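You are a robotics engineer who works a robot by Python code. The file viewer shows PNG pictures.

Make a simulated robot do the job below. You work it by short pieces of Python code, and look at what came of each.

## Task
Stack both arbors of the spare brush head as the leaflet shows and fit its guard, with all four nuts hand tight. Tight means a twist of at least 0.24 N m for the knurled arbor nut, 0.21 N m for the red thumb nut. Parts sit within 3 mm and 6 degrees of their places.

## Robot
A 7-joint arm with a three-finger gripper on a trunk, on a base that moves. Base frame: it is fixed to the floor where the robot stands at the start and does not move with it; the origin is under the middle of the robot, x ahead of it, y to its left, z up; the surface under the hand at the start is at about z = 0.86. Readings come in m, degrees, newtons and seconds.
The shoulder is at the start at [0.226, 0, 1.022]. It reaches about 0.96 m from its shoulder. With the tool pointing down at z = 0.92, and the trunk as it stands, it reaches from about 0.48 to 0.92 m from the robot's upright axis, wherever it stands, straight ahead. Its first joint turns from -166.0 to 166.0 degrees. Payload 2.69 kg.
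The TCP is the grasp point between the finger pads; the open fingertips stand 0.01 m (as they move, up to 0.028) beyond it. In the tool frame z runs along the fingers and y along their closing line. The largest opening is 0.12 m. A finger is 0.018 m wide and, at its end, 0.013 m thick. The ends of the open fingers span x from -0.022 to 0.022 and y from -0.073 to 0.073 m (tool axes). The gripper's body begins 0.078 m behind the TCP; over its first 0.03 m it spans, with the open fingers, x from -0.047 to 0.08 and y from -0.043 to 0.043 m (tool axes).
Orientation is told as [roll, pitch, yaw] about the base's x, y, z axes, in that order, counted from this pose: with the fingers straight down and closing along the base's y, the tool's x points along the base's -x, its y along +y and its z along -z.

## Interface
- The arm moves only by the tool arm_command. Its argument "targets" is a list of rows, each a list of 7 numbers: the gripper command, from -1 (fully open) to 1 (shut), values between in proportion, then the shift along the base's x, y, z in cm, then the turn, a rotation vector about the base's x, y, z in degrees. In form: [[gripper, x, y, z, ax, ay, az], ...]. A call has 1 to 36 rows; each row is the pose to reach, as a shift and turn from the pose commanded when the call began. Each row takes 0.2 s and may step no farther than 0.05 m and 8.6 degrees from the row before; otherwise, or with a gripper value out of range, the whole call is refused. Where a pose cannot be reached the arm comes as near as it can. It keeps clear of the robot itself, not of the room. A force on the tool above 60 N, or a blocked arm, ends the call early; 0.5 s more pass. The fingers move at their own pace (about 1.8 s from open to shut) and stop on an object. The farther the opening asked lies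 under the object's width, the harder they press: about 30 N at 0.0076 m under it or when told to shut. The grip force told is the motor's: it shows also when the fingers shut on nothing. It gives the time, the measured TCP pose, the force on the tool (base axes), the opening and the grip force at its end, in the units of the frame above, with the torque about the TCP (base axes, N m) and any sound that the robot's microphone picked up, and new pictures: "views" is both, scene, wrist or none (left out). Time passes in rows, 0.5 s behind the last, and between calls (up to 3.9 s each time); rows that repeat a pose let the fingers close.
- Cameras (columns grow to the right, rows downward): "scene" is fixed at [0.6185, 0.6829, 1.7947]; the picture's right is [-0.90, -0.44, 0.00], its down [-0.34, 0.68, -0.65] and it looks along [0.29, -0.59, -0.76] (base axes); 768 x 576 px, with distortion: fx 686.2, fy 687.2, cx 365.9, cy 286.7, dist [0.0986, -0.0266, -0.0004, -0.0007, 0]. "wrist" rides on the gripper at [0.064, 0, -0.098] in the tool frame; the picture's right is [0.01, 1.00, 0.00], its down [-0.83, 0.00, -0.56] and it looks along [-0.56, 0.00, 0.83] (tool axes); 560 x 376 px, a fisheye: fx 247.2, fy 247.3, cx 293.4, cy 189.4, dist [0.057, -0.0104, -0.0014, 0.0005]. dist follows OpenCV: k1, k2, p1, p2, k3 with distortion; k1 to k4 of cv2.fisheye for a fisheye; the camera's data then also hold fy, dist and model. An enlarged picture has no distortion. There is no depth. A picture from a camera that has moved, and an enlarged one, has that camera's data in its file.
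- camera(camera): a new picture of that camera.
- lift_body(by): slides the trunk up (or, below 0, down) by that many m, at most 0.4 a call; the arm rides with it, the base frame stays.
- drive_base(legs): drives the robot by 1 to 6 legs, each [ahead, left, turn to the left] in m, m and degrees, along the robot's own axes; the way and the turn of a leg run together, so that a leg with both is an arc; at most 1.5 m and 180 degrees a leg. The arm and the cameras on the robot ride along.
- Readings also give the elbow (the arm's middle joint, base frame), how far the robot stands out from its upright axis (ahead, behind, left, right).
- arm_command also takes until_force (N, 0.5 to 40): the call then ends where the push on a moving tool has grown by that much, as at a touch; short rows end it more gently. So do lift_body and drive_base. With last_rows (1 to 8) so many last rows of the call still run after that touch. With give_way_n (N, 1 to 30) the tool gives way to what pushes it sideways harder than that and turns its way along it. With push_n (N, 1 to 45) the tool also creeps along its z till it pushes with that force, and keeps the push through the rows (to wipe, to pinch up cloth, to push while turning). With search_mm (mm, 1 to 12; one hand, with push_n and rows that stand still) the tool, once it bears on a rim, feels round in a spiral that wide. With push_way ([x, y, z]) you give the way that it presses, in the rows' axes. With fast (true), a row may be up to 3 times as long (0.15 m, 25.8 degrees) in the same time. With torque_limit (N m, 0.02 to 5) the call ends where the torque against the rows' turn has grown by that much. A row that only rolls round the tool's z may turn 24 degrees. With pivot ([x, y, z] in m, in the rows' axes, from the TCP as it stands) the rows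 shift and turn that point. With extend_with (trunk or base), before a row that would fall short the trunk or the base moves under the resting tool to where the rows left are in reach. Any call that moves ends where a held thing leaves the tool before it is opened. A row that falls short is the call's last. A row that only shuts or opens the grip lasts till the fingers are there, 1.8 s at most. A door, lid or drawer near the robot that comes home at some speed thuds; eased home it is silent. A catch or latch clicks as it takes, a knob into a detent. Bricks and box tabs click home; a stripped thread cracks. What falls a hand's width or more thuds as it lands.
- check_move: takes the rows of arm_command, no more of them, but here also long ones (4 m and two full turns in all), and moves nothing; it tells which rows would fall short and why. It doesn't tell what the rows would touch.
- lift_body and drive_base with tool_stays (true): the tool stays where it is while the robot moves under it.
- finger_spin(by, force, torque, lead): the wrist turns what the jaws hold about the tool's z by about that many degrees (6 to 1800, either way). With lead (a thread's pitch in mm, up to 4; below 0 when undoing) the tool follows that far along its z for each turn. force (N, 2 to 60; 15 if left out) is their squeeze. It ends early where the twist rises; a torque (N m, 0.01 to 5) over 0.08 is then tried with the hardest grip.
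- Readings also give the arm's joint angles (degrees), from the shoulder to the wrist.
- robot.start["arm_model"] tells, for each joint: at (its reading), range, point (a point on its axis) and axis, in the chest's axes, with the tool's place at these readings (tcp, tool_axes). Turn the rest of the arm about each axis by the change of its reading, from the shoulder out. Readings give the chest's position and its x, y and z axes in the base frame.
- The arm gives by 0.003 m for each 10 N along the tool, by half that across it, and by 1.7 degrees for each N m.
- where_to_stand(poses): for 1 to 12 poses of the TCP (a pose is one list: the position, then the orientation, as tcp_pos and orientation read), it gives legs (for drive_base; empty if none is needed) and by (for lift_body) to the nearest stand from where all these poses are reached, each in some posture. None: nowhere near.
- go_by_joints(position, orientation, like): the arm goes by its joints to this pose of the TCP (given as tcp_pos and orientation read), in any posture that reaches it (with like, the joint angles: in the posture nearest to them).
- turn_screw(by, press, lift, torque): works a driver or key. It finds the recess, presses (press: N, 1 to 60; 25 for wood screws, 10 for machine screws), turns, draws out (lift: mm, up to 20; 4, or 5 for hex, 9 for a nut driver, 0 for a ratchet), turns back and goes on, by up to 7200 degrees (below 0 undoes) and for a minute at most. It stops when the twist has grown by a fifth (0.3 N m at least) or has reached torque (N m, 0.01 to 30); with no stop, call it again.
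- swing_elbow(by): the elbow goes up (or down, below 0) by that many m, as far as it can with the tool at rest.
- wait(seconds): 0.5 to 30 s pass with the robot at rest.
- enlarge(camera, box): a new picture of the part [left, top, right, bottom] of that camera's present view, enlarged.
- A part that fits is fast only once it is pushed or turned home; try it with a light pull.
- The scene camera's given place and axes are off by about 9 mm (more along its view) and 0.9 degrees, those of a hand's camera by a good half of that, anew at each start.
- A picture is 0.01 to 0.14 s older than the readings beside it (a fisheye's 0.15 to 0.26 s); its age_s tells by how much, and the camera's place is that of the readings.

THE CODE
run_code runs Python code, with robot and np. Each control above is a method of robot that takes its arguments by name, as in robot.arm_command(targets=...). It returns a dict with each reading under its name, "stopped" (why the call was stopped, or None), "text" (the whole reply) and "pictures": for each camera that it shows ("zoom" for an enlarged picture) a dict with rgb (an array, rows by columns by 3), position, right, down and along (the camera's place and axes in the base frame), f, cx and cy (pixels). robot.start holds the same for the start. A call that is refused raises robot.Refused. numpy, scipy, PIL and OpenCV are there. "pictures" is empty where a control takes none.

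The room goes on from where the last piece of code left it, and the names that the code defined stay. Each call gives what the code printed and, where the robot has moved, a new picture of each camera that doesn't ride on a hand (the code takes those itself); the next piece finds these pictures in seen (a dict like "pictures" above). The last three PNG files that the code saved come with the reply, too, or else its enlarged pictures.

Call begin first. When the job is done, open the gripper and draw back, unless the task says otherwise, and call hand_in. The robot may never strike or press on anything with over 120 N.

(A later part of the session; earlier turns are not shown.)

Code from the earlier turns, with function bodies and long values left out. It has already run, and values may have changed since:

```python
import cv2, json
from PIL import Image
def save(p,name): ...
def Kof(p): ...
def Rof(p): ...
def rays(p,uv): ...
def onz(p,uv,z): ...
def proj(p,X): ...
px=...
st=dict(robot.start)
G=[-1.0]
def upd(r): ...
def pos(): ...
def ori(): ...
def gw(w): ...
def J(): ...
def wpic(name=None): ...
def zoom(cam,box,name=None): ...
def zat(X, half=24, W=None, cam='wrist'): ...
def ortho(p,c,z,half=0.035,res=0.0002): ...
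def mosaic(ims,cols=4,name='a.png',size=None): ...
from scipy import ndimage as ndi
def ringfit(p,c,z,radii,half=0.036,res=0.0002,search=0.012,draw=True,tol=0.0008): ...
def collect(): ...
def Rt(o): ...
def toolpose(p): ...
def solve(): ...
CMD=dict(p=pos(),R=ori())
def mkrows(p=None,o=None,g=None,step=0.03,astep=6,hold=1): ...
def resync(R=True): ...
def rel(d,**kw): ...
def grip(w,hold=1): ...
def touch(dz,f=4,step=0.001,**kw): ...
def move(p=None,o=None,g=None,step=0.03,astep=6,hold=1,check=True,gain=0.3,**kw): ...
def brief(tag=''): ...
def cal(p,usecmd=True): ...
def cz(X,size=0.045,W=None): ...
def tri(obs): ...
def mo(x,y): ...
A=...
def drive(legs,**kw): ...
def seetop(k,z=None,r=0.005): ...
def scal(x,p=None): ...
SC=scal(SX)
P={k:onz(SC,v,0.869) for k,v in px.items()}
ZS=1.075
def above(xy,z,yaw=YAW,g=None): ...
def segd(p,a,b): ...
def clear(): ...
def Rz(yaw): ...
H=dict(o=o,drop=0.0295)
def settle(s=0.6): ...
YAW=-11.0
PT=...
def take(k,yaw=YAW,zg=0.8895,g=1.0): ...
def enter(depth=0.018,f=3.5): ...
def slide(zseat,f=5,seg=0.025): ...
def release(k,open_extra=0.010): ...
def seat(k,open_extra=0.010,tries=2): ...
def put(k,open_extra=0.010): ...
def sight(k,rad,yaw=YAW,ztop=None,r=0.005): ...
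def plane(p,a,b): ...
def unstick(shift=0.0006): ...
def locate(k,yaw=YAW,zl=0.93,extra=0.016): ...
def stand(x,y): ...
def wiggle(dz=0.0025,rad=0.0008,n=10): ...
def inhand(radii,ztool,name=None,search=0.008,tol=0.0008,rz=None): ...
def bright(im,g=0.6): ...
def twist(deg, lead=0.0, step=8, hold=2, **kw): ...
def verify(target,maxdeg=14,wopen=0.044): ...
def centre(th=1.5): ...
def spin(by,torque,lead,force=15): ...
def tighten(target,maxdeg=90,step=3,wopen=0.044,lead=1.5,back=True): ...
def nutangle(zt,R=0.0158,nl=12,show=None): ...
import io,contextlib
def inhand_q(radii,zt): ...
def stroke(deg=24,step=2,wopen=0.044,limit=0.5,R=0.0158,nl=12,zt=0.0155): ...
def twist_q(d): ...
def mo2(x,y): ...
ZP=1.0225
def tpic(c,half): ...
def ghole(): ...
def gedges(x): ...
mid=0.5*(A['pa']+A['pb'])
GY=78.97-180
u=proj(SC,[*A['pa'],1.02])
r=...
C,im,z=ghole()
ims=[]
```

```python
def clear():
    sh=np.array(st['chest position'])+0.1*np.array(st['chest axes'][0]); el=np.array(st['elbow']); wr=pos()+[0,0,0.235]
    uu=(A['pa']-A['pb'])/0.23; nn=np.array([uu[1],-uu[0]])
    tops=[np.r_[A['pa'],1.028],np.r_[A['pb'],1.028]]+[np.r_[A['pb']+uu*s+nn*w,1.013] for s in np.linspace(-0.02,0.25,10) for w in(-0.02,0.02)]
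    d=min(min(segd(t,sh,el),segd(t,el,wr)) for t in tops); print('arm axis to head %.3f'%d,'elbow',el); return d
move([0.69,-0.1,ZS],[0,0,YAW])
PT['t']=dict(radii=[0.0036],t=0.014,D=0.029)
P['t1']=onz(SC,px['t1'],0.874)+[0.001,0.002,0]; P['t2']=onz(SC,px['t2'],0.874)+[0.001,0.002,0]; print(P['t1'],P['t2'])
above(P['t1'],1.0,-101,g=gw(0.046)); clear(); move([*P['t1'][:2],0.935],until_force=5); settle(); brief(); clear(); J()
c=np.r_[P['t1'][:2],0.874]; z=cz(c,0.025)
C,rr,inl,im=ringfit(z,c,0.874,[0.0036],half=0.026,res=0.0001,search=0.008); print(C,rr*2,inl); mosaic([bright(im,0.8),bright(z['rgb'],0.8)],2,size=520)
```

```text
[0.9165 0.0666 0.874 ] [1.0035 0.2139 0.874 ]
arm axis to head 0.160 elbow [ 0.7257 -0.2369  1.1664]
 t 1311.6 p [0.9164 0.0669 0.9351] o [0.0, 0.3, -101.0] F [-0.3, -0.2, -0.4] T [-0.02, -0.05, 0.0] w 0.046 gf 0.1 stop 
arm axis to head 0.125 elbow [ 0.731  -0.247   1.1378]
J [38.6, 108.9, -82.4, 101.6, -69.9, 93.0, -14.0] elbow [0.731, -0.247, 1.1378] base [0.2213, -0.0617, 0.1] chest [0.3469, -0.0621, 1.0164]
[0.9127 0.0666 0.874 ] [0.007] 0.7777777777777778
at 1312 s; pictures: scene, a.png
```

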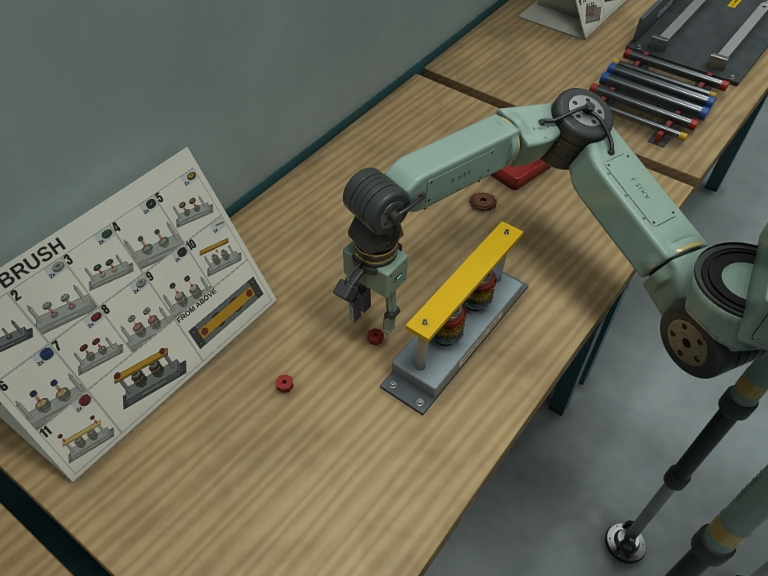

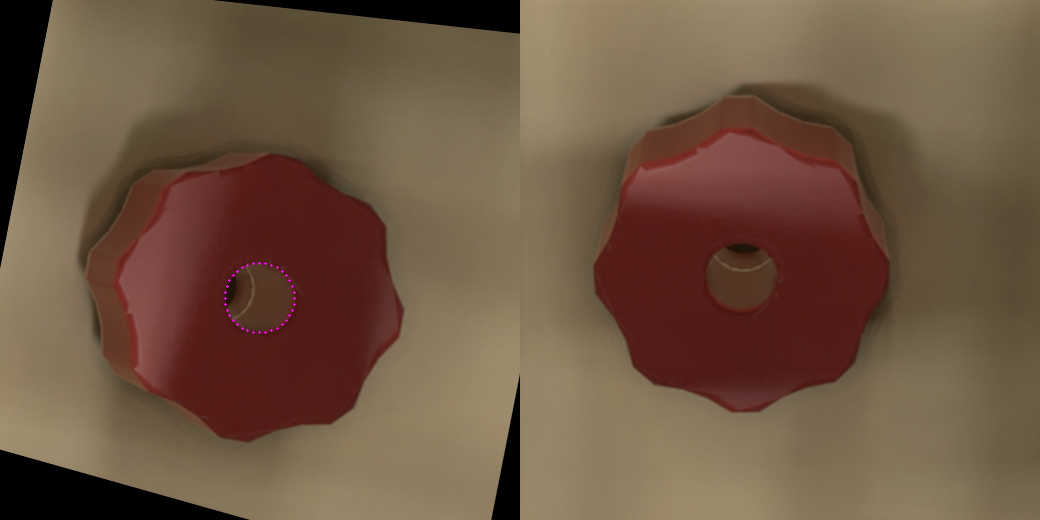

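```python
P['t1']=C+np.r_[Rz(-101)@[-0.0004,0],0]; PT['t']['t']=0.0148
move([*P['t1'][:2],0.915],[0,0,-101],until_force=5); upd(robot.swing_elbow(by=0.05)); clear()
im=take('t1',yaw=-101); o,im,z=inhand([0.0036],H['zt'],search=0.004); mosaic([bright(im,0.8),bright(z['rgb'],0.8)],2,size=560)
```

```text
arm axis to head 0.115 elbow [ 0.7353 -0.2484  1.1317]
arm axis to head 0.102 elbow [ 0.7356 -0.2521  1.1231]
gripped t 1317.9 p [0.9132 0.0668 0.8905] o [-0.2, -0.1, -101.0] F [-0.3, -0.6, -0.8] T [0.01, -0.01, 0.01] w 0.0272 gf 29.9 stop 
lifted t 1319.5 p [0.9116 0.0673 0.9191] o [-0.2, -0.1, -101.0] F [-1.1, 0.1, -1.0] T [0.01, 0.02, 0.01] w 0.0272 gf 30.1 stop 
in hand (fwd,left) mm [-0.0479  0.4899] dia [6.7244] inl 0.74
in hand (fwd,left) mm [-0.0363  0.4887] dia [6.7343] inl 0.69
at 1320 s; pictures: scene, b.png, a.png
```

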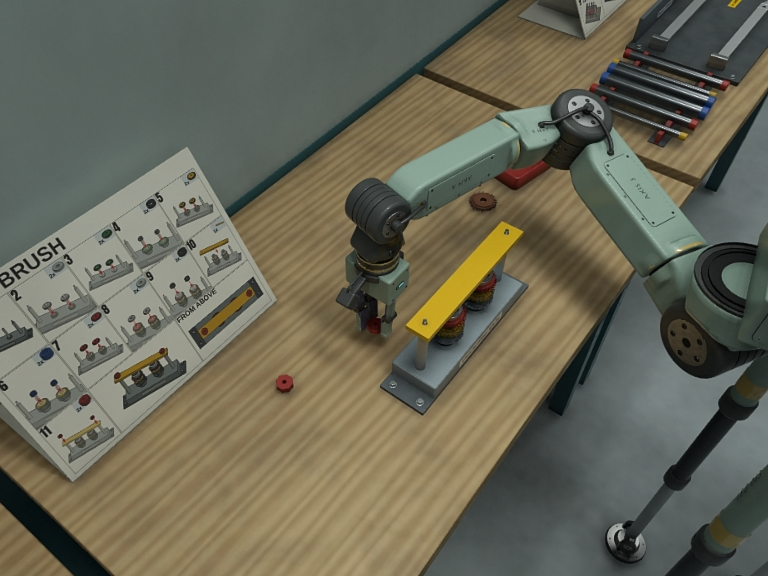

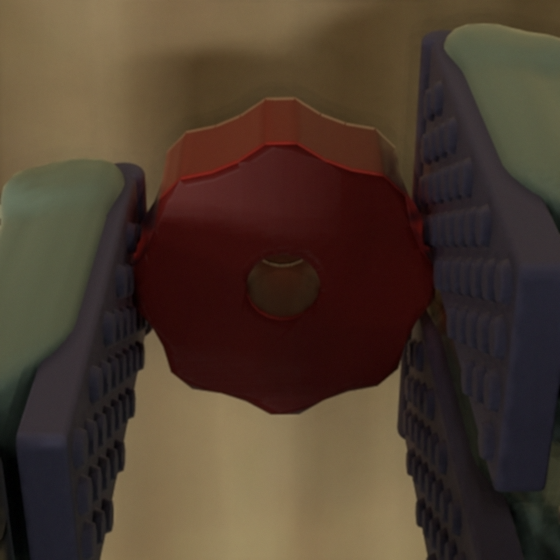

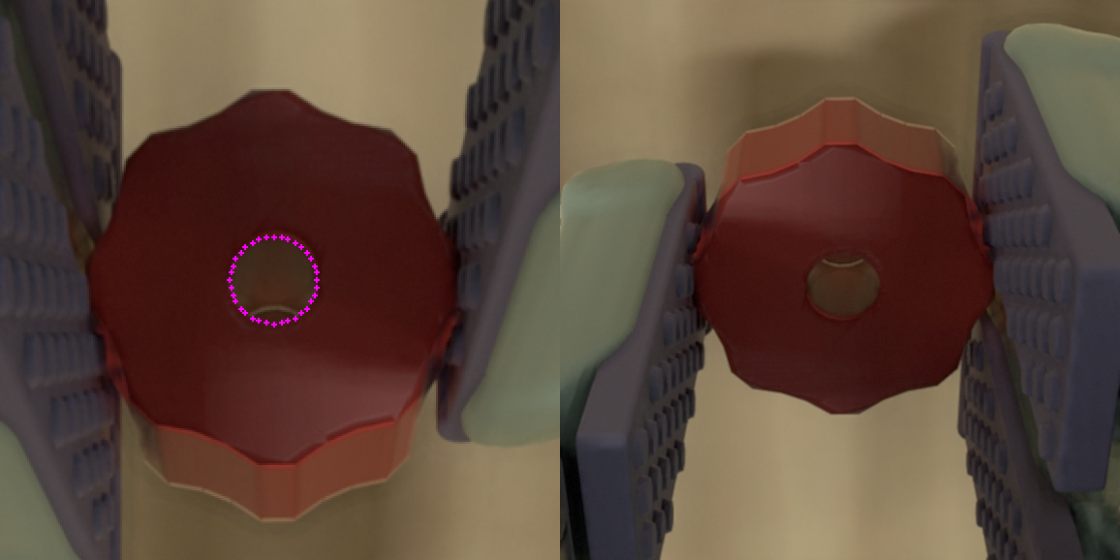

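```python
def tsight(k):
    above(A[k]+Rz(YAW)@[0.016,0],ZP+H['drop']+0.015,YAW); settle()
    c=np.r_[A[k],ZP]; zz=cz(c,0.015)
    C,rr,inl,im=ringfit(zz,c,ZP,[0.0021],half=0.008,res=0.00004,search=0.0025,tol=0.0003); print('stud',C,(C-c)*1e3,rr*2e3,inl)
    o,im2,z=inhand([0.0035],H['zt'],search=0.004); Image.fromarray(im).save('b.png')
    tgt=0.6*A[k]+0.4*C[:2] if inl>0.5 and np.linalg.norm(C-c)<0.002 else A[k]
    xy=tgt-Rz(YAW)@o
    move([*xy,ZP+H['drop']+0.003],[0,0,YAW],step=0.008,gain=0.15); brief('over')
    r=touch(0.012,f=3,step=0.0006,gain=0); brief(); print('underside',CMD['p'][2]-H['drop'])
    rel([0,0,-0.0015],gain=0,hold=0,step=0.001); settle(1); brief()
    o,im,z=inhand([0.0035],H['zt'],search=0.004); mosaic([bright(im,0.8),bright(z['rgb'],0.8)],2,size=560)
tsight('pb')
```

```text
stud [ 0.7726 -0.1176  1.0225] [ 0.6465 -0.2876  0.    ] [3.9576] 1.0
in hand (fwd,left) mm [0.2252 0.5122] dia [7.0104] inl 0.94
over t 1326.4 p [ 0.7717 -0.1186  1.0555] o [0.0, 0.0, -11.0] F [0.3, -0.6, -1.0] T [0.02, 0.01, 0.02] w 0.0272 gf 30.1 stop 
 t 1329.7 p [ 0.7708 -0.1168  1.0494] o [0.0, 0.0, -11.0] F [1.0, 0.1, 0.6] T [0.0, 0.0, -0.02] w 0.0272 gf 30.3 stop stopped in row 14: the force on the tool changed by as much 
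underside 1.01919
 t 1331.2 p [ 0.7708 -0.1168  1.0494] o [0.0, 0.0, -11.0] F [0.3, 1.3, 2.9] T [-0.02, -0.02, 0.02] w 0.0272 gf 29.4 stop 
in hand (fwd,left) mm [0.2774 0.506 ] dia [7.0165] inl 0.99
at 1331 s; pictures: scene, b.png, a.png
```

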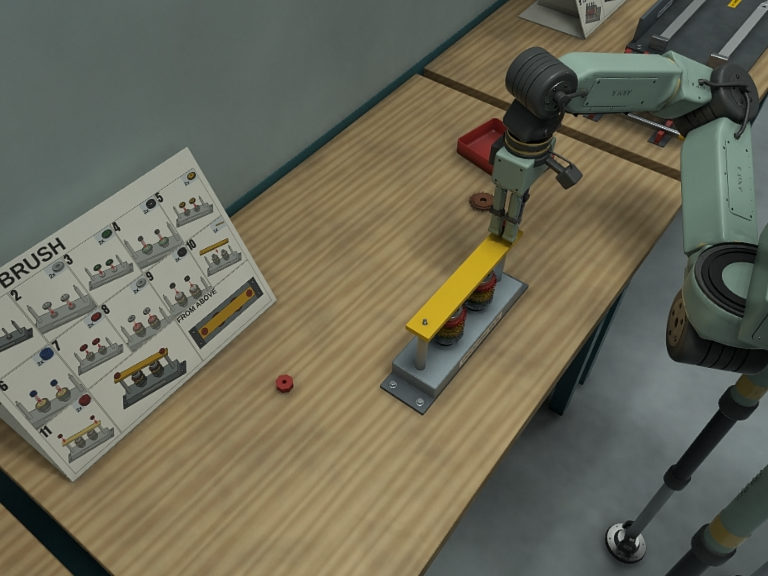

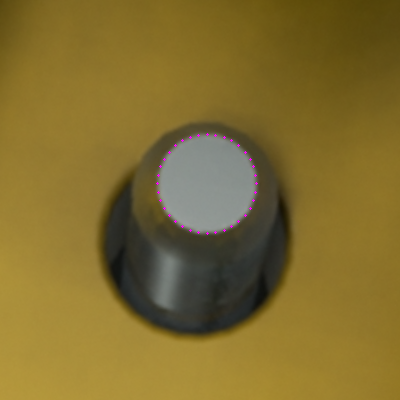

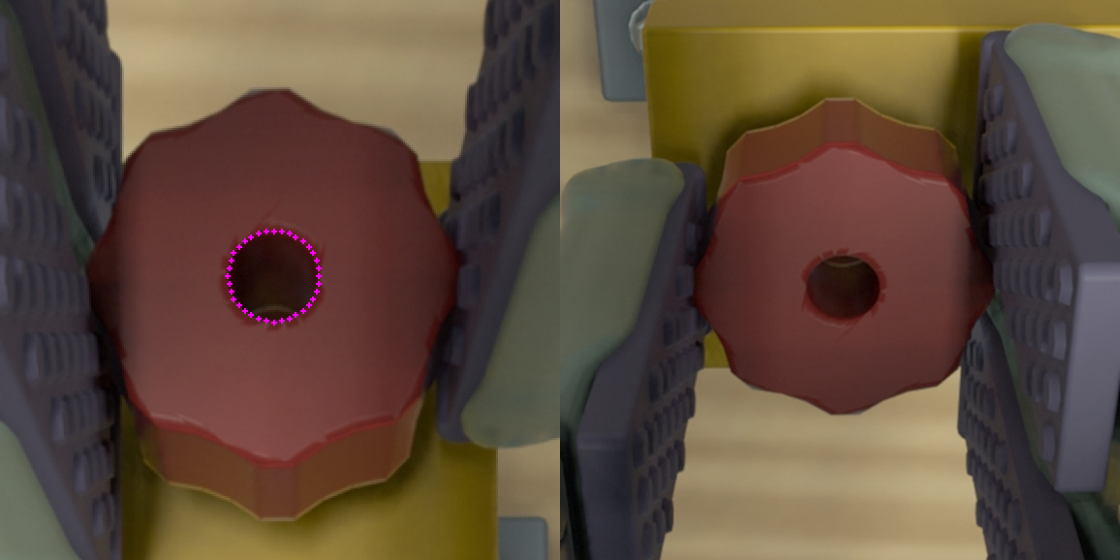

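```python
wiggle(0.0,0.0007); settle(1); brief()
if st['force'][2]<1.5:
    r=touch(0.006,f=3,step=0.0006,gain=0); brief(); print('underside',CMD['p'][2]-H['drop']); rel([0,0,-0.0015],gain=0,hold=0,step=0.001); settle(1); brief()
centre()
for i in range(4):
    r=twist(65,1.5,torque_limit=0.18)
    if r['stopped']: break
    centre()
print(CMD['p']); J()
rel([0,0,0.0028],gain=0,hold=0,step=0.001); settle(1); brief('pull')
rel([0,0,-0.0015],gain=0,hold=0)
o,im,z=inhand([0.0035],H['zt'],search=0.004); mosaic([bright(im,0.8),bright(z['rgb'],0.8)],2,size=560)
```

```text
wiggle t 1334.1 p [ 0.7723 -0.119   1.0485] o [-0.1, 0.0, -11.0] F [-0.4, -0.6, 2.2] T [-0.04, 0.01, 0.0] w 0.0272 gf 29.7 stop 
 t 1335.1 p [ 0.7723 -0.1189  1.0485] o [-0.1, 0.0, -11.0] F [-0.2, -0.5, 2.5] T [-0.01, 0.02, -0.03] w 0.0272 gf 30.1 stop 
twist t 1337.4 p [ 0.7723 -0.1174  1.0495] o [0.0, -0.2, -76.3] F [-0.5, 0.3, 3.1] T [-0.01, 0.0, -0.01] w 0.0272 gf 29.9 stop 
twist t 1339.8 p [ 0.772  -0.1178  1.0494] o [0.2, -0.2, -141.1] F [0.1, 0.2, 5.9] T [0.01, -0.01, 0.01] w 0.0272 gf 29.8 stop 
twist t 1342.1 p [ 0.7708 -0.1162  1.0472] o [0.0, -0.4, 153.8] F [-3.0, 1.3, 1.5] T [0.06, 0.07, 0.01] w 0.0272 gf 30.3 stop 
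twist t 1344.8 p [ 0.7721 -0.1161  1.0467] o [-0.4, -0.3, 88.8] F [4.9, 5.3, 1.6] T [0.14, -0.07, 0.01] w 0.0272 gf 30.0 stop 
[ 0.7722 -0.1171  1.0468]
J [79.4, 113.5, -57.7, 120.2, -52.7, 102.5, 143.3] elbow [0.5363, -0.3715, 1.1829] base [0.2213, -0.0617, 0.1] chest [0.3468, -0.0622, 1.0194]
pull t 1347.0 p [ 0.772  -0.1162  1.0484] o [0.0, 0.0, 88.9] F [1.1, 0.1, 0.0] T [0.0, 0.01, 0.0] w 0.0272 gf 30.4 stop 
in hand (fwd,left) mm [0.6296 0.503 ] dia [6.7981] inl 0.94
at 1347 s; pictures: scene, a.png
```

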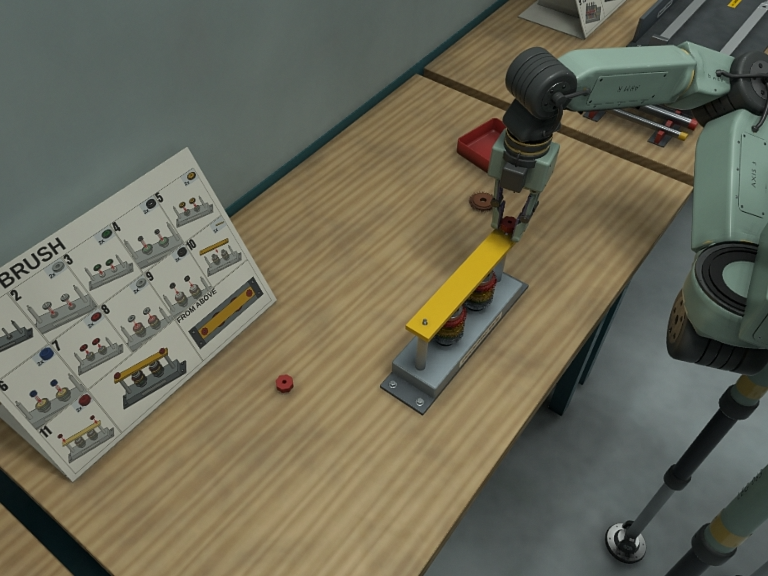

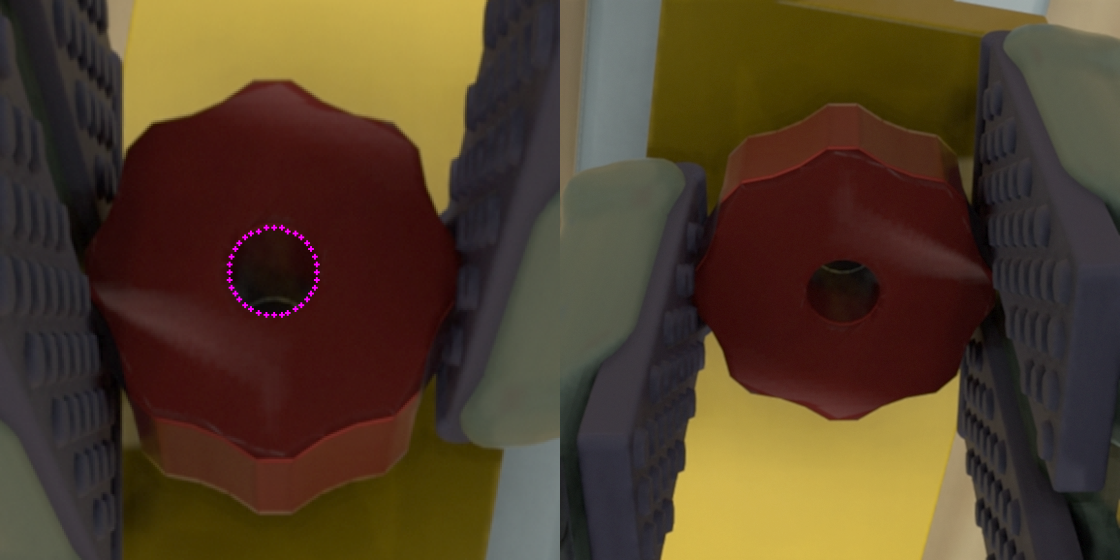

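```python
settle(1); brief(); print(CMD['p'])
for dz in (-0.001,-0.001,-0.001,0.002,0.001,0.001,0.001):
    rel([0,0,dz],gain=0,hold=0); settle(0.8); print(round(CMD['p'][2],4),pos(),st['force'],st['wrist_torque'])
    if st['force'][2]<-5: break
```

```text
t 1348.5 p [ 0.7719 -0.1161  1.0481] o [-0.1, 0.0, 88.9] F [0.4, -0.6, 2.2] T [0.01, 0.04, -0.02] w 0.0272 gf 29.9 stop 
[ 0.7722 -0.1171  1.0481]
1.0471 [ 0.7718 -0.1161  1.0481] [0.6, -0.8, 5.5] [0.0, -0.05, 0.01]
1.0461 [ 0.7718 -0.1161  1.048 ] [0.3, -0.6, 6.8] [-0.03, -0.04, 0.0]
1.0451 [ 0.7733 -0.1159  1.044 ] [1.6, 3.6, 0.6] [0.02, -0.03, 0.0]
1.0471 [ 0.7725 -0.1163  1.0461] [0.4, 3.2, -0.6] [0.05, -0.03, 0.0]
1.0481 [ 0.7727 -0.1157  1.0475] [-0.4, 2.5, -1.1] [0.06, 0.0, 0.01]
1.0491 [ 0.7734 -0.117   1.0473] [0.1, -1.0, -0.3] [-0.01, 0.0, -0.02]
1.0501 [ 0.772  -0.1168  1.049 ] [-0.4, -0.5, -0.7] [-0.02, -0.03, 0.0]
at 1357 s; pictures: scene
```

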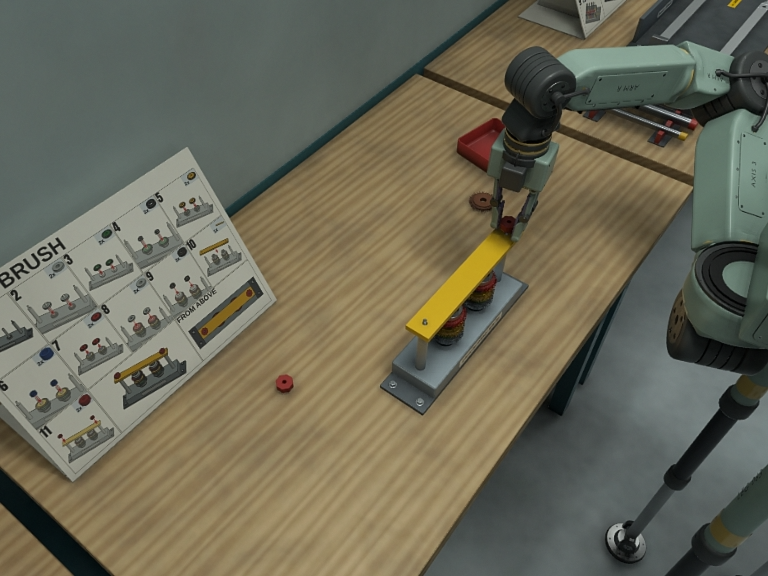

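```python
move([0.7724,-0.1166,1.0485],gain=0); 
r=touch(0.009,f=4,step=0.0006,gain=0); brief(); print('underside',CMD['p'][2]-H['drop'])
rel([0,0,-0.0015],gain=0,hold=0,step=0.001); settle(1); brief(); centre()
wiggle(0.0,0.0006); settle(1); brief(); print(CMD['p'])
o,im,z=inhand([0.0035],H['zt'],search=0.004); mosaic([bright(im,0.8),bright(z['rgb'],0.8)],2,size=560)
u=proj(SC,[*A['pb'],1.02]); zoom('scene',[u[0]-45,u[1]-40,u[0]+45,u[1]+40],'b.png')
```

```text
t 1360.1 p [ 0.7719 -0.1159  1.0438] o [-0.2, 0.0, 88.9] F [0.7, 0.1, -0.3] T [-0.03, 0.01, 0.03] w 0.0272 gf 29.9 stop stopped in row 11: the force on the tool changed by as much 
underside 1.0135900000000002
 t 1361.5 p [ 0.7719 -0.1159  1.0438] o [-0.2, 0.0, 88.9] F [0.2, -0.6, 2.6] T [-0.04, 0.03, 0.04] w 0.0272 gf 30.3 stop 
wiggle t 1364.4 p [ 0.7719 -0.1159  1.0438] o [-0.2, 0.0, 88.9] F [0.0, 0.0, 4.5] T [-0.02, 0.02, 0.03] w 0.0272 gf 29.9 stop 
 t 1365.4 p [ 0.7719 -0.1159  1.0438] o [-0.2, 0.0, 88.9] F [1.0, 0.0, 5.0] T [-0.04, 0.04, 0.02] w 0.0272 gf 29.7 stop 
[ 0.7724 -0.1166  1.0423]
in hand (fwd,left) mm [1.0647 0.5605] dia [6.7529] inl 0.90
at 1365 s; pictures: scene, a.png, b.png
```

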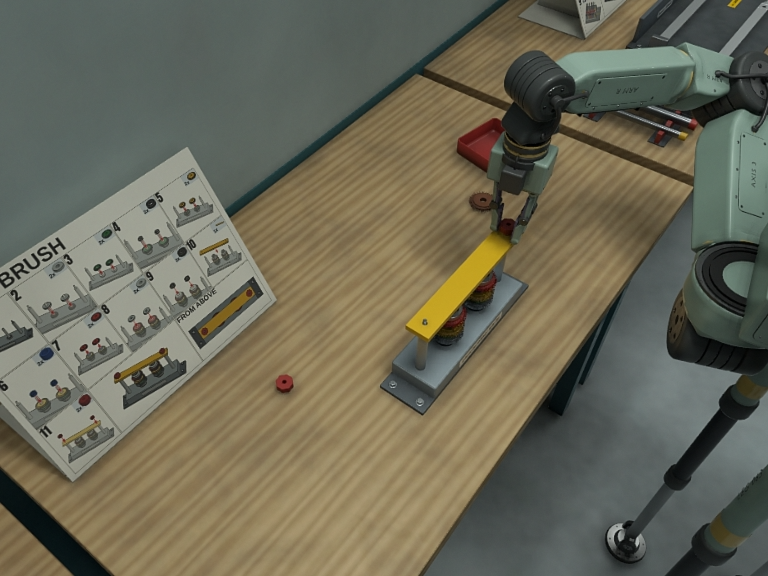

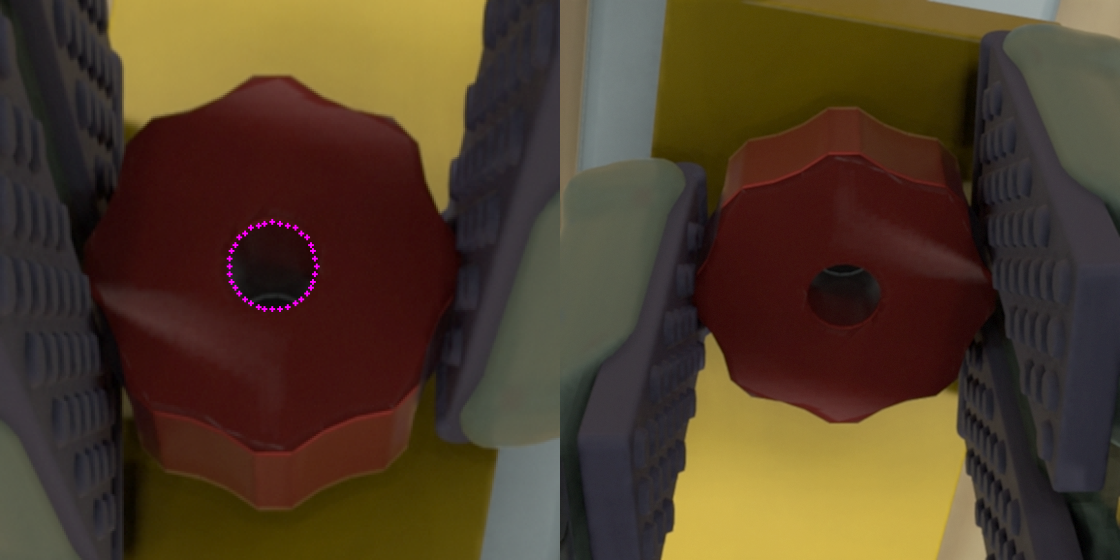

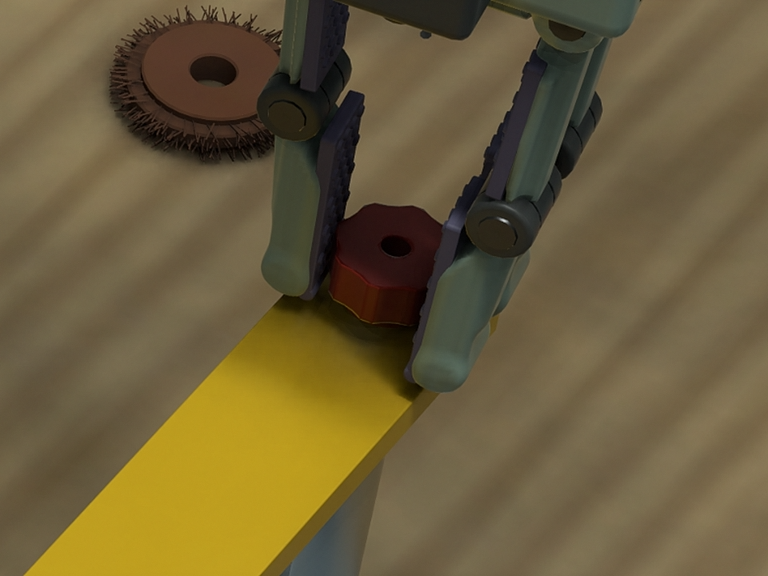

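```python
rel([0,0,0.0012],gain=0,hold=0); grip(0.039,1)
AX=dict(pb=np.array([0.7718,-0.117]))
move([*AX['pb'],1.0462],gain=0.2); twist_q(-270); move([*AX['pb'],1.0462],[0,0,-1],gain=0.2); brief(); J()
G[0]=1.0; upd(robot.arm_command(targets=[[1.0,0,0,0,0,0,0]]*3)); settle(1); brief('grip')
rel([0,0,-0.0015],gain=0,hold=0,step=0.001); settle(1); brief(); centre()
for i in range(4):
    r=twist(70,1.5,torque_limit=0.18)
    if r['stopped']: break
    centre()
print(CMD['p']); J()
rel([0,0,0.0028],gain=0,hold=0,step=0.001); settle(1); brief('pull')
rel([0,0,-0.0015],gain=0,hold=0)
o,im,z=inhand([0.0035],H['zt'],search=0.004); mosaic([bright(im,0.8),bright(z['rgb'],0.8)],2,size=560)
```

```text
t 1371.2 p [ 0.7728 -0.1168  1.0476] o [0.0, 0.0, -1.1] F [0.4, 0.2, 0.2] T [0.06, 0.01, 0.02] w 0.0386 gf 0.1 stop 
J [76.0, 108.8, -55.6, 120.0, -55.0, 107.4, -123.4] elbow [0.5537, -0.3781, 1.1526] base [0.2213, -0.0617, 0.1] chest [0.3476, -0.061, 1.0195]
grip t 1373.6 p [ 0.7711 -0.1176  1.0465] o [-0.1, -0.1, -1.1] F [-1.0, -3.1, 0.2] T [-0.07, 0.01, 0.0] w 0.0274 gf 30.4 stop 
 t 1375.2 p [ 0.771  -0.1176  1.0465] o [-0.1, -0.1, -1.1] F [-1.8, -4.6, 6.0] T [-0.07, -0.02, 0.0] w 0.0274 gf 29.6 stop 
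twist t 1377.8 p [ 0.7708 -0.1165  1.0457] o [0.0, -0.2, -70.9] F [-0.1, -0.4, 4.7] T [0.02, 0.01, 0.04] w 0.0274 gf 29.1 stop 
twist t 1380.1 p [ 0.7724 -0.1172  1.0471] o [0.1, 0.1, -140.8] F [2.8, 0.9, 3.6] T [0.07, -0.13, 0.01] w 0.0274 gf 29.3 stop 
twist t 1382.7 p [ 0.7721 -0.118   1.0451] o [-0.1, 0.2, 149.3] F [2.9, -2.7, 5.3] T [-0.07, -0.17, 0.03] w 0.0274 gf 29.6 stop 
twist t 1385.4 p [ 0.7723 -0.117   1.0464] o [-0.3, 0.1, 79.1] F [1.1, -3.4, 4.5] T [-0.06, 0.03, 0.03] w 0.0274 gf 29.7 stop 
[ 0.7727 -0.1183  1.0438]
J [79.6, 113.8, -58.0, 120.2, -52.8, 102.5, 152.5] elbow [0.5354, -0.3741, 1.1826] base [0.2213, -0.0617, 0.1] chest [0.3474, -0.0621, 1.0194]
pull t 1388.0 p [ 0.7724 -0.1171  1.0465] o [0.1, 0.0, 79.2] F [-1.3, -0.5, -3.3] T [-0.01, 0.05, -0.01] w 0.0274 gf 30.2 stop 
in hand (fwd,left) mm [2.2751 0.5632] dia [6.6214] inl 0.97
at 1388 s; pictures: scene, a.png
```

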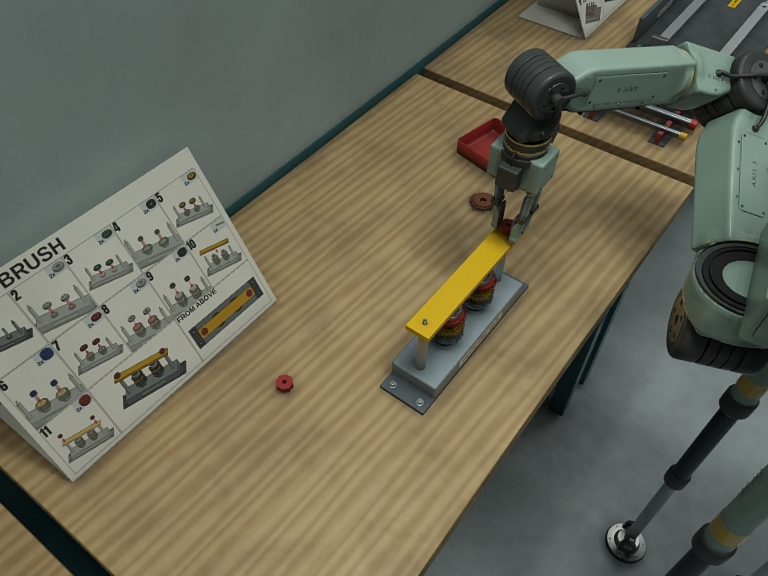

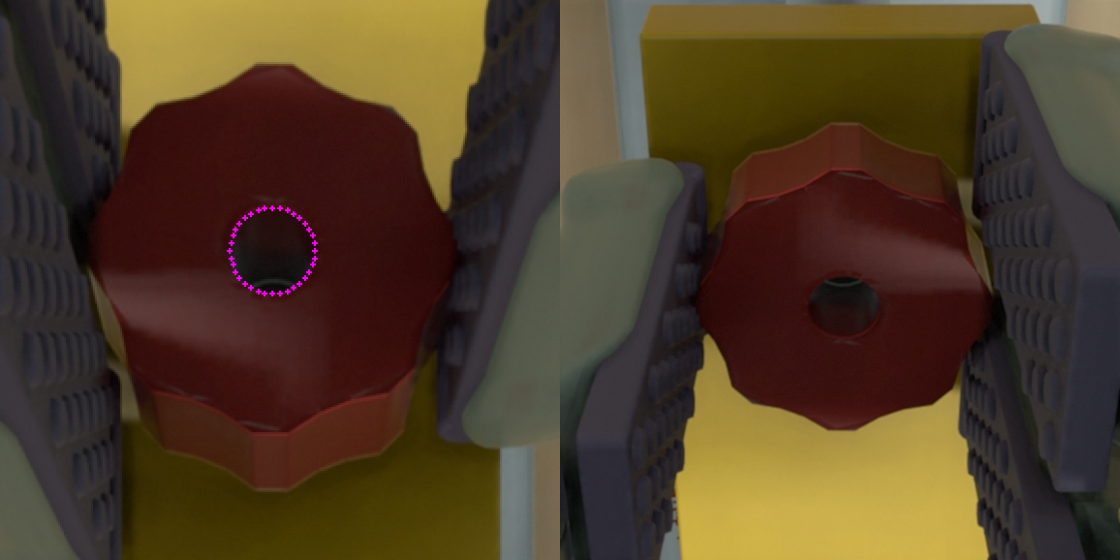

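```python
AX['pb']=np.array([0.772,-0.1177])
def rundown(k,z0,n=4,lead=1.3,yaw0=-1,wopen=0.039,lim=0.2):
    for j in range(n):
        grip(wopen,1); move([*AX[k],z0],gain=0.2)
        back=st['joint angles'][6]-J7START; twist_q(-back); move([*AX[k],z0],[0,0,yaw0],gain=0.2)
        G[0]=1.0; upd(robot.arm_command(targets=[[1.0,0,0,0,0,0,0]]*3)); brief('grip'); centre(2)
        for i in range(4):
            r=twist(68,lead,torque_limit=lim)
            if r['stopped']: return j,i
            centre(2)
            if st['force'][2]>4: rel([0,0,0.0006],gain=0,hold=0)
            if st['force'][2]<-4: rel([0,0,-0.0006],gain=0,hold=0)
J7START=-123
print(rundown('pb',1.0445))
o,im,z=inhand([0.0035],H['zt'],search=0.004); mosaic([bright(im,0.8),bright(z['rgb'],0.8)],2,size=560)
```

```text
grip t 1395.4 p [ 0.7731 -0.1178  1.0442] o [0.2, -0.1, -1.0] F [-0.6, 0.0, -0.1] T [0.0, 0.0, -0.02] w 0.0272 gf 29.9 stop 
twist t 1397.7 p [ 0.7733 -0.1172  1.044 ] o [0.1, 0.0, -69.1] F [-0.6, -0.1, 0.4] T [0.02, 0.01, -0.01] w 0.0272 gf 29.6 stop 
twist t 1400.0 p [ 0.7727 -0.1167  1.0442] o [0.1, 0.3, -137.1] F [2.9, 2.2, 0.4] T [0.03, -0.02, 0.03] w 0.0272 gf 30.1 stop 
twist t 1402.6 p [ 0.7731 -0.1171  1.044 ] o [0.1, 0.0, 154.9] F [1.8, -2.6, 0.0] T [0.0, 0.01, 0.03] w 0.0272 gf 30.3 stop 
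twist t 1405.2 p [ 0.774  -0.1174  1.0436] o [0.0, 0.2, 87.1] F [-1.4, 0.7, -0.2] T [-0.03, -0.02, -0.01] w 0.0272 gf 30.1 stop 
grip t 1412.0 p [ 0.7727 -0.1179  1.0444] o [0.0, 0.0, -0.7] F [0.2, -1.7, -0.2] T [-0.06, 0.01, 0.0] w 0.0275 gf 30.2 stop 
twist t 1414.3 p [ 0.7728 -0.1174  1.0443] o [0.0, 0.2, -69.2] F [-0.3, -0.3, 0.6] T [0.05, 0.04, -0.02] w 0.0275 gf 29.8 stop 
twist t 1416.6 p [ 0.7734 -0.1174  1.0441] o [-0.1, 0.3, -137.3] F [3.4, 1.8, -0.3] T [0.02, 0.02, 0.0] w 0.0275 gf 29.1 stop 
twist t 1419.2 p [ 0.7748 -0.1187  1.0441] o [0.0, -0.1, 154.9] F [-0.8, -0.2, 1.1] T [-0.01, -0.01, -0.05] w 0.0275 gf 29.2 stop 
twist t 1421.5 p [ 0.7743 -0.1191  1.0439] o [-0.1, 0.0, 86.8] F [0.1, -0.5, 1.2] T [-0.15, -0.11, 0.0] w 0.0275 gf 29.9 stop 
grip t 1428.1 p [ 0.7725 -0.1188  1.046 ] o [-0.1, -0.2, -0.8] F [0.2, 0.9, 0.4] T [0.06, 0.03, 0.01] w 0.0272 gf 29.8 stop 
twist t 1430.4 p [ 0.7725 -0.1183  1.0458] o [0.0, -0.1, -69.3] F [-0.1, 0.4, 3.5] T [-0.03, -0.01, 0.01] w 0.0272 gf 30.0 stop 
twist t 1432.7 p [ 0.7716 -0.1171  1.0445] o [0.1, 0.0, -137.2] F [3.4, 1.6, -0.7] T [0.04, -0.02, 0.03] w 0.0272 gf 30.2 stop 
twist t 1435.3 p [ 0.7721 -0.1173  1.0443] o [0.2, 0.0, 154.8] F [1.7, -0.2, 3.8] T [0.04, -0.06, -0.01] w 0.0272 gf 30.0 stop 
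twist t 1437.6 p [ 0.7727 -0.1178  1.0434] o [0.1, 0.2, 87.1] F [2.2, -2.7, -0.2] T [0.01, 0.03, -0.03] w 0.0272 gf 30.4 stop 
grip t 1444.8 p [ 0.7715 -0.118   1.0436] o [0.2, -0.1, -1.1] F [-0.6, -2.7, 0.2] T [0.02, 0.02, 0.03] w 0.0272 gf 30.3 stop 
twist t 1448.0 p [ 0.7712 -0.1176  1.0434] o [0.3, -0.2, -69.0] F [-1.1, 1.0, -3.6] T [0.0, -0.05, -0.03] w 0.0272 gf 30.3 stop 
twist t 1450.3 p [ 0.7723 -0.1173  1.0423] o [0.2, 0.0, -137.1] F [0.7, 1.0, 0.3] T [-0.06, -0.01, -0.02] w 0.0272 gf 29.8 stop 
twist t 1452.6 p [ 0.7727 -0.1174  1.0421] o [0.0, 0.1, 154.9] F [3.5, 2.3, 0.6] T [0.09, -0.08, 0.05] w 0.0272 gf 29.8 stop 
twist t 1455.7 p [ 0.7728 -0.1178  1.0419] o [-0.1, 0.1, 87.0] F [1.3, 1.8, -3.0] T [0.0, -0.08, 0.02] w 0.0272 gf 29.8 stop 
None
in hand (fwd,left) mm [1.5434 0.472 ] dia [6.591] inl 0.93
at 1456 s; pictures: scene, a.png
```

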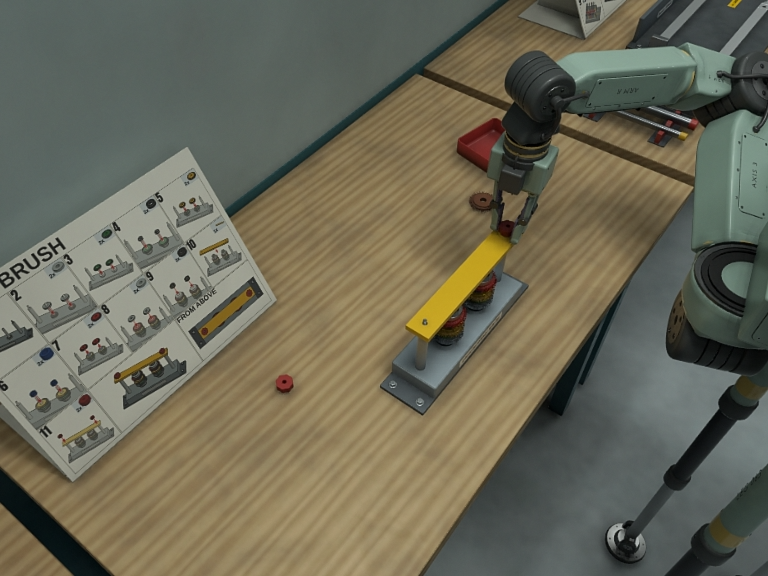

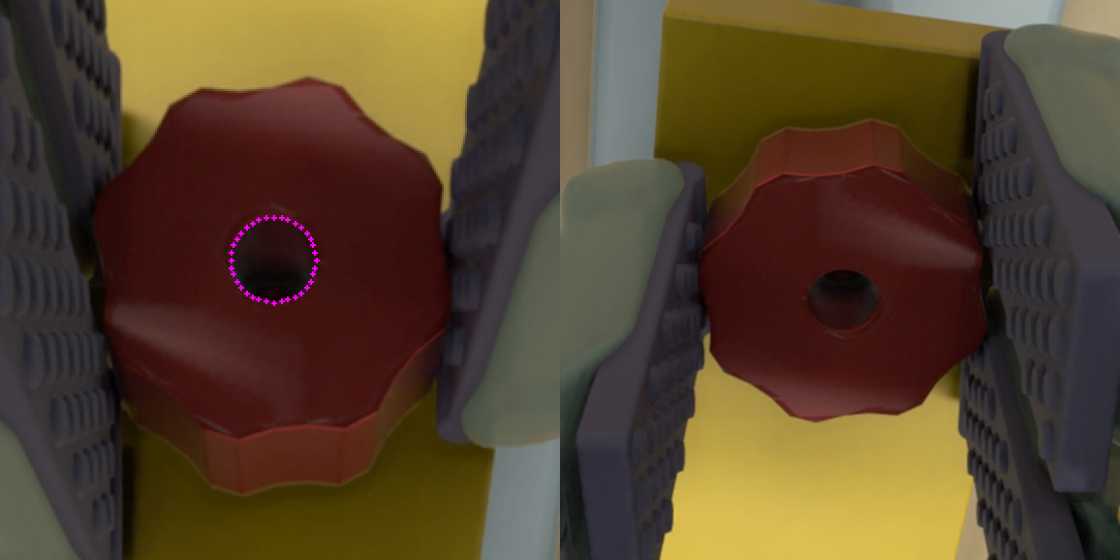

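```python
AX['pb']=np.array([0.7722,-0.1177])
print(rundown('pb',1.0445,n=2,lead=1.0)); print(st['text'])
o,im,z=inhand([0.0035],H['zt'],search=0.004); mosaic([bright(im,0.8),bright(z['rgb'],0.8)],2,size=560)
zoom('scene',[u[0]-30,u[1]-30,u[0]+30,u[1]+30],'b.png')
```

```text
grip t 1463.3 p [ 0.7721 -0.1177  1.0458] o [0.1, 0.0, -0.9] F [0.8, -1.9, -0.5] T [0.09, -0.02, 0.01] w 0.0269 gf 29.9 stop 
twist t 1466.3 p [ 0.7717 -0.1173  1.0456] o [0.1, -0.1, -69.1] F [-0.1, -1.0, -0.4] T [-0.01, 0.1, 0.0] w 0.0269 gf 29.8 stop 
twist t 1469.6 p [ 0.7713 -0.1184  1.0446] o [0.0, -0.2, -111.6] F [-1.0, 0.6, -0.6] T [0.02, -0.06, -0.16] w 0.0269 gf 29.7 stop stopped in row 7: the torque grew by the amount asked; the c
   stopped in row 7: the torque grew by the amount asked; the commanded pose is now the measured one
(0, 1)
time_s: 1469.6
tcp_pos: [0.7713, -0.1184, 1.0446]
orientation: [0.0, -0.2, -111.6]
force: [-1.0, 0.6, -0.6]
wrist_torque: [0.02, -0.06, -0.16]
width: 0.0269
grip_force: 29.7
joint angles: [79.6, 113.9, -58.0, 120.2, -52.6, 102.5, -16.6]
elbow: [0.5367, -0.374, 1.183]
joints allow a turn about the tool's z of: [0.0, -160.0]
trunk travel left (down, up): [-0.596, 0.017]
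robot x, y, heading: [0.2213, -0.0617, 0.1]
stands out: [0.601, 0.306, 0.306, 0.386]
chest position: [0.3476, -0.0615, 1.0186]
chest axes: [[1.0, 0.0014, 0.0], [-0.0014, 1.0, 0.0], [0.0, 0.0, 1.0]]
stopped in row 7: the torque grew by the amount asked; the commanded pose is now the measured one
in hand (fwd,left) mm [0.6061 0.6559] dia [6.5951] inl 0.71
at 1470 s; pictures: scene, a.png, b.png
```

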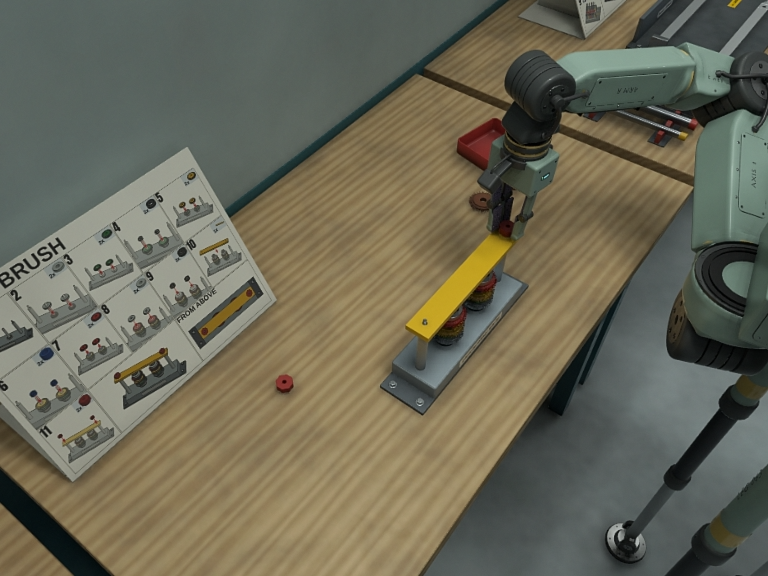

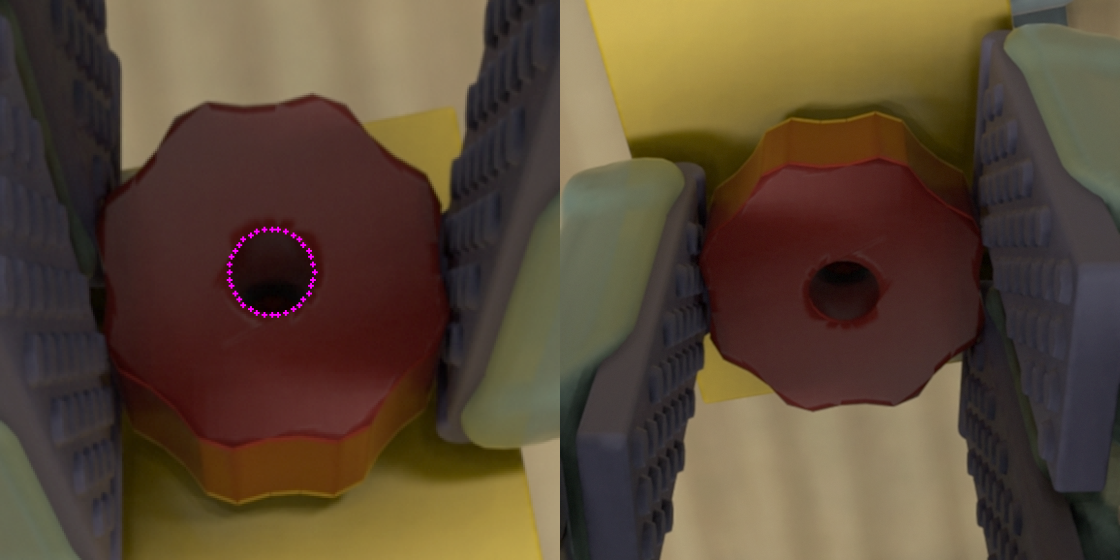

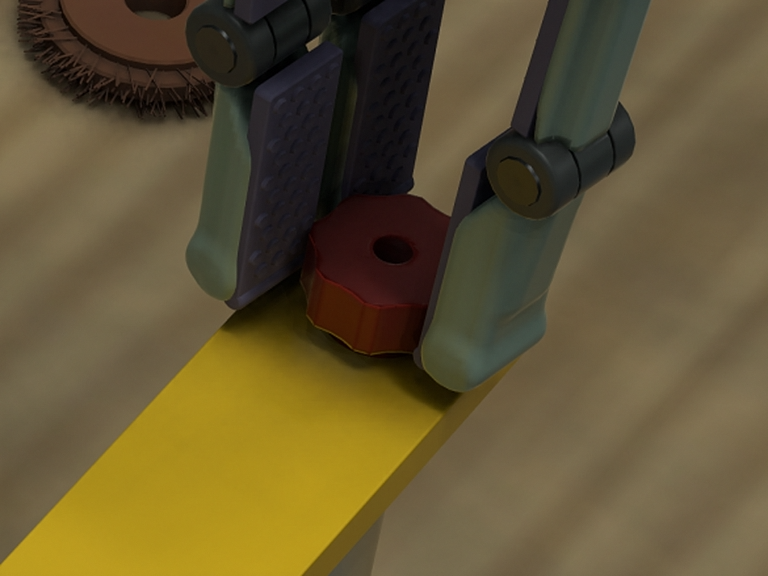

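```python
grip(0.040,1); resync()
def inhand_q(radii,zt):
    with contextlib.redirect_stdout(io.StringIO()): return inhand([0.0034],zt,search=0.005)
def finish(k,z0=1.0435,n=4,yaw=-80,zt=0.0165):
    move([*AX[k],z0],[0,0,yaw],gain=0.3); move([*AX[k],z0],[0,0,yaw],gain=0.3); settle(0.5); a,z=nutangle(zt,R=0.0138,nl=8)
    for i in range(n):
        move([*AX[k],z0],[0,0,yaw+6*i],gain=0.3); stroke(24,wopen=0.040,limit=0.42); move([*AX[k],z0],[0,0,yaw],gain=0.3); settle(0.5); a,z=nutangle(zt,R=0.0138,nl=8)
    save(z,'a.png')
finish('pb')
```

```text
lobe angle (world, ccw) 5.5  amp 0.52  rms 0.48
Tz [0.22, 0.22, 0.29, 0.27, 0.25, 0.28, 0.28, 0.26, 0.27, 0.31, 0.28, 0.27]
lobe angle (world, ccw) 26.6  amp 0.67  rms 0.64
Tz [0.32, 0.29, 0.31, 0.33, 0.26, 0.3, 0.32, 0.27, 0.33, 0.32, 0.32, 0.23]
lobe angle (world, ccw) 8.6  amp 0.53  rms 0.51
Tz [0.27, 0.31, 0.34, 0.32, 0.36, 0.39, 0.35, 0.31, 0.36, 0.38, 0.34, 0.19]
lobe angle (world, ccw) 32.9  amp 0.62  rms 0.61
Tz [0.38, 0.39, 0.44]
lobe angle (world, ccw) 28.3  amp 0.67  rms 0.60
at 1513 s; pictures: scene, a.png
```

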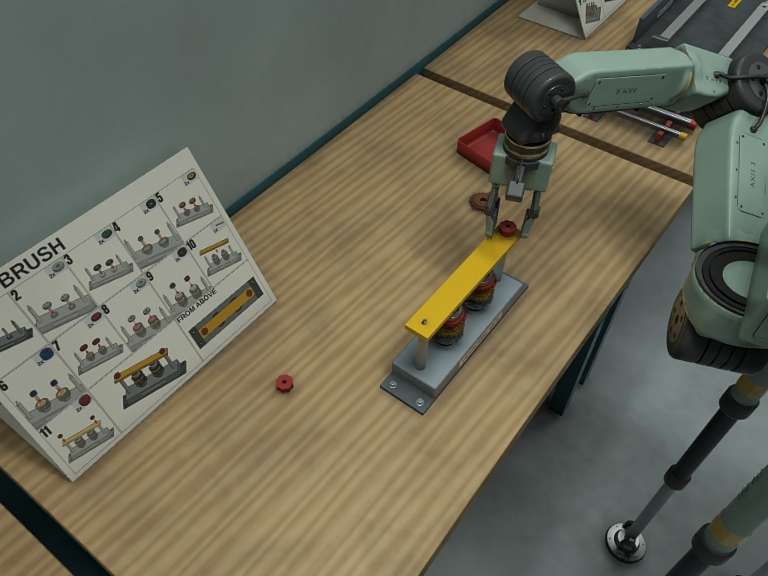

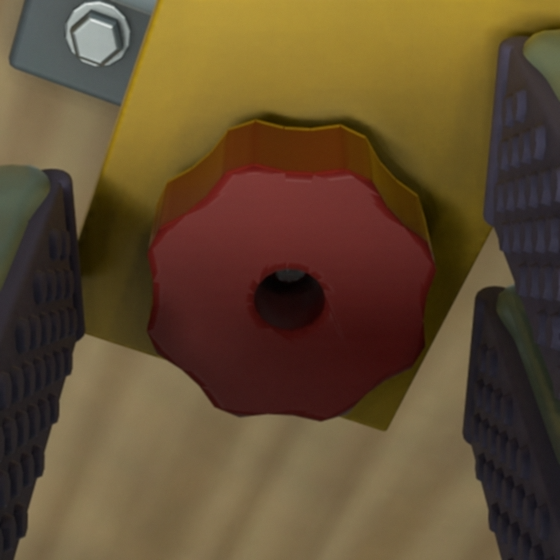

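```python
move([*CMD['p'][:2],1.085],step=0.015); ZS=1.085
above(P['t2'],0.99,YAW,g=gw(0.046)); upd(robot.swing_elbow(by=0.06)); clear()
move([*P['t2'][:2],0.935],hold=0); upd(robot.swing_elbow(by=0.06)); settle(); brief(); clear(); J()
c=np.r_[P['t2'][:2],0.8748]; z=cz(c,0.025)
C,rr,inl,im=ringfit(z,c,0.8748,[0.0035],half=0.026,res=0.0001,search=0.008); print(C,rr*2,inl); mosaic([bright(im,0.8),bright(z['rgb'],0.8)],2,size=520)
```

```text
arm axis to head 0.158 elbow [ 0.7624 -0.0538  1.1943]
 t 1521.6 p [1.0029 0.2138 0.9358] o [-0.1, 0.0, -10.8] F [0.4, -0.3, -0.9] T [-0.02, -0.02, -0.02] w 0.0461 gf 0.0 stop 
arm axis to head 0.165 elbow [ 0.7568 -0.0488  1.2016]
J [3.6, 123.4, -118.5, 67.0, -48.0, 81.3, -117.8] elbow [0.7568, -0.0488, 1.2016] base [0.2213, -0.0617, 0.1] chest [0.3478, -0.0629, 1.0185]
[1.0022 0.2155 0.8748] [0.0075] 0.375
at 1522 s; pictures: scene, a.png
```

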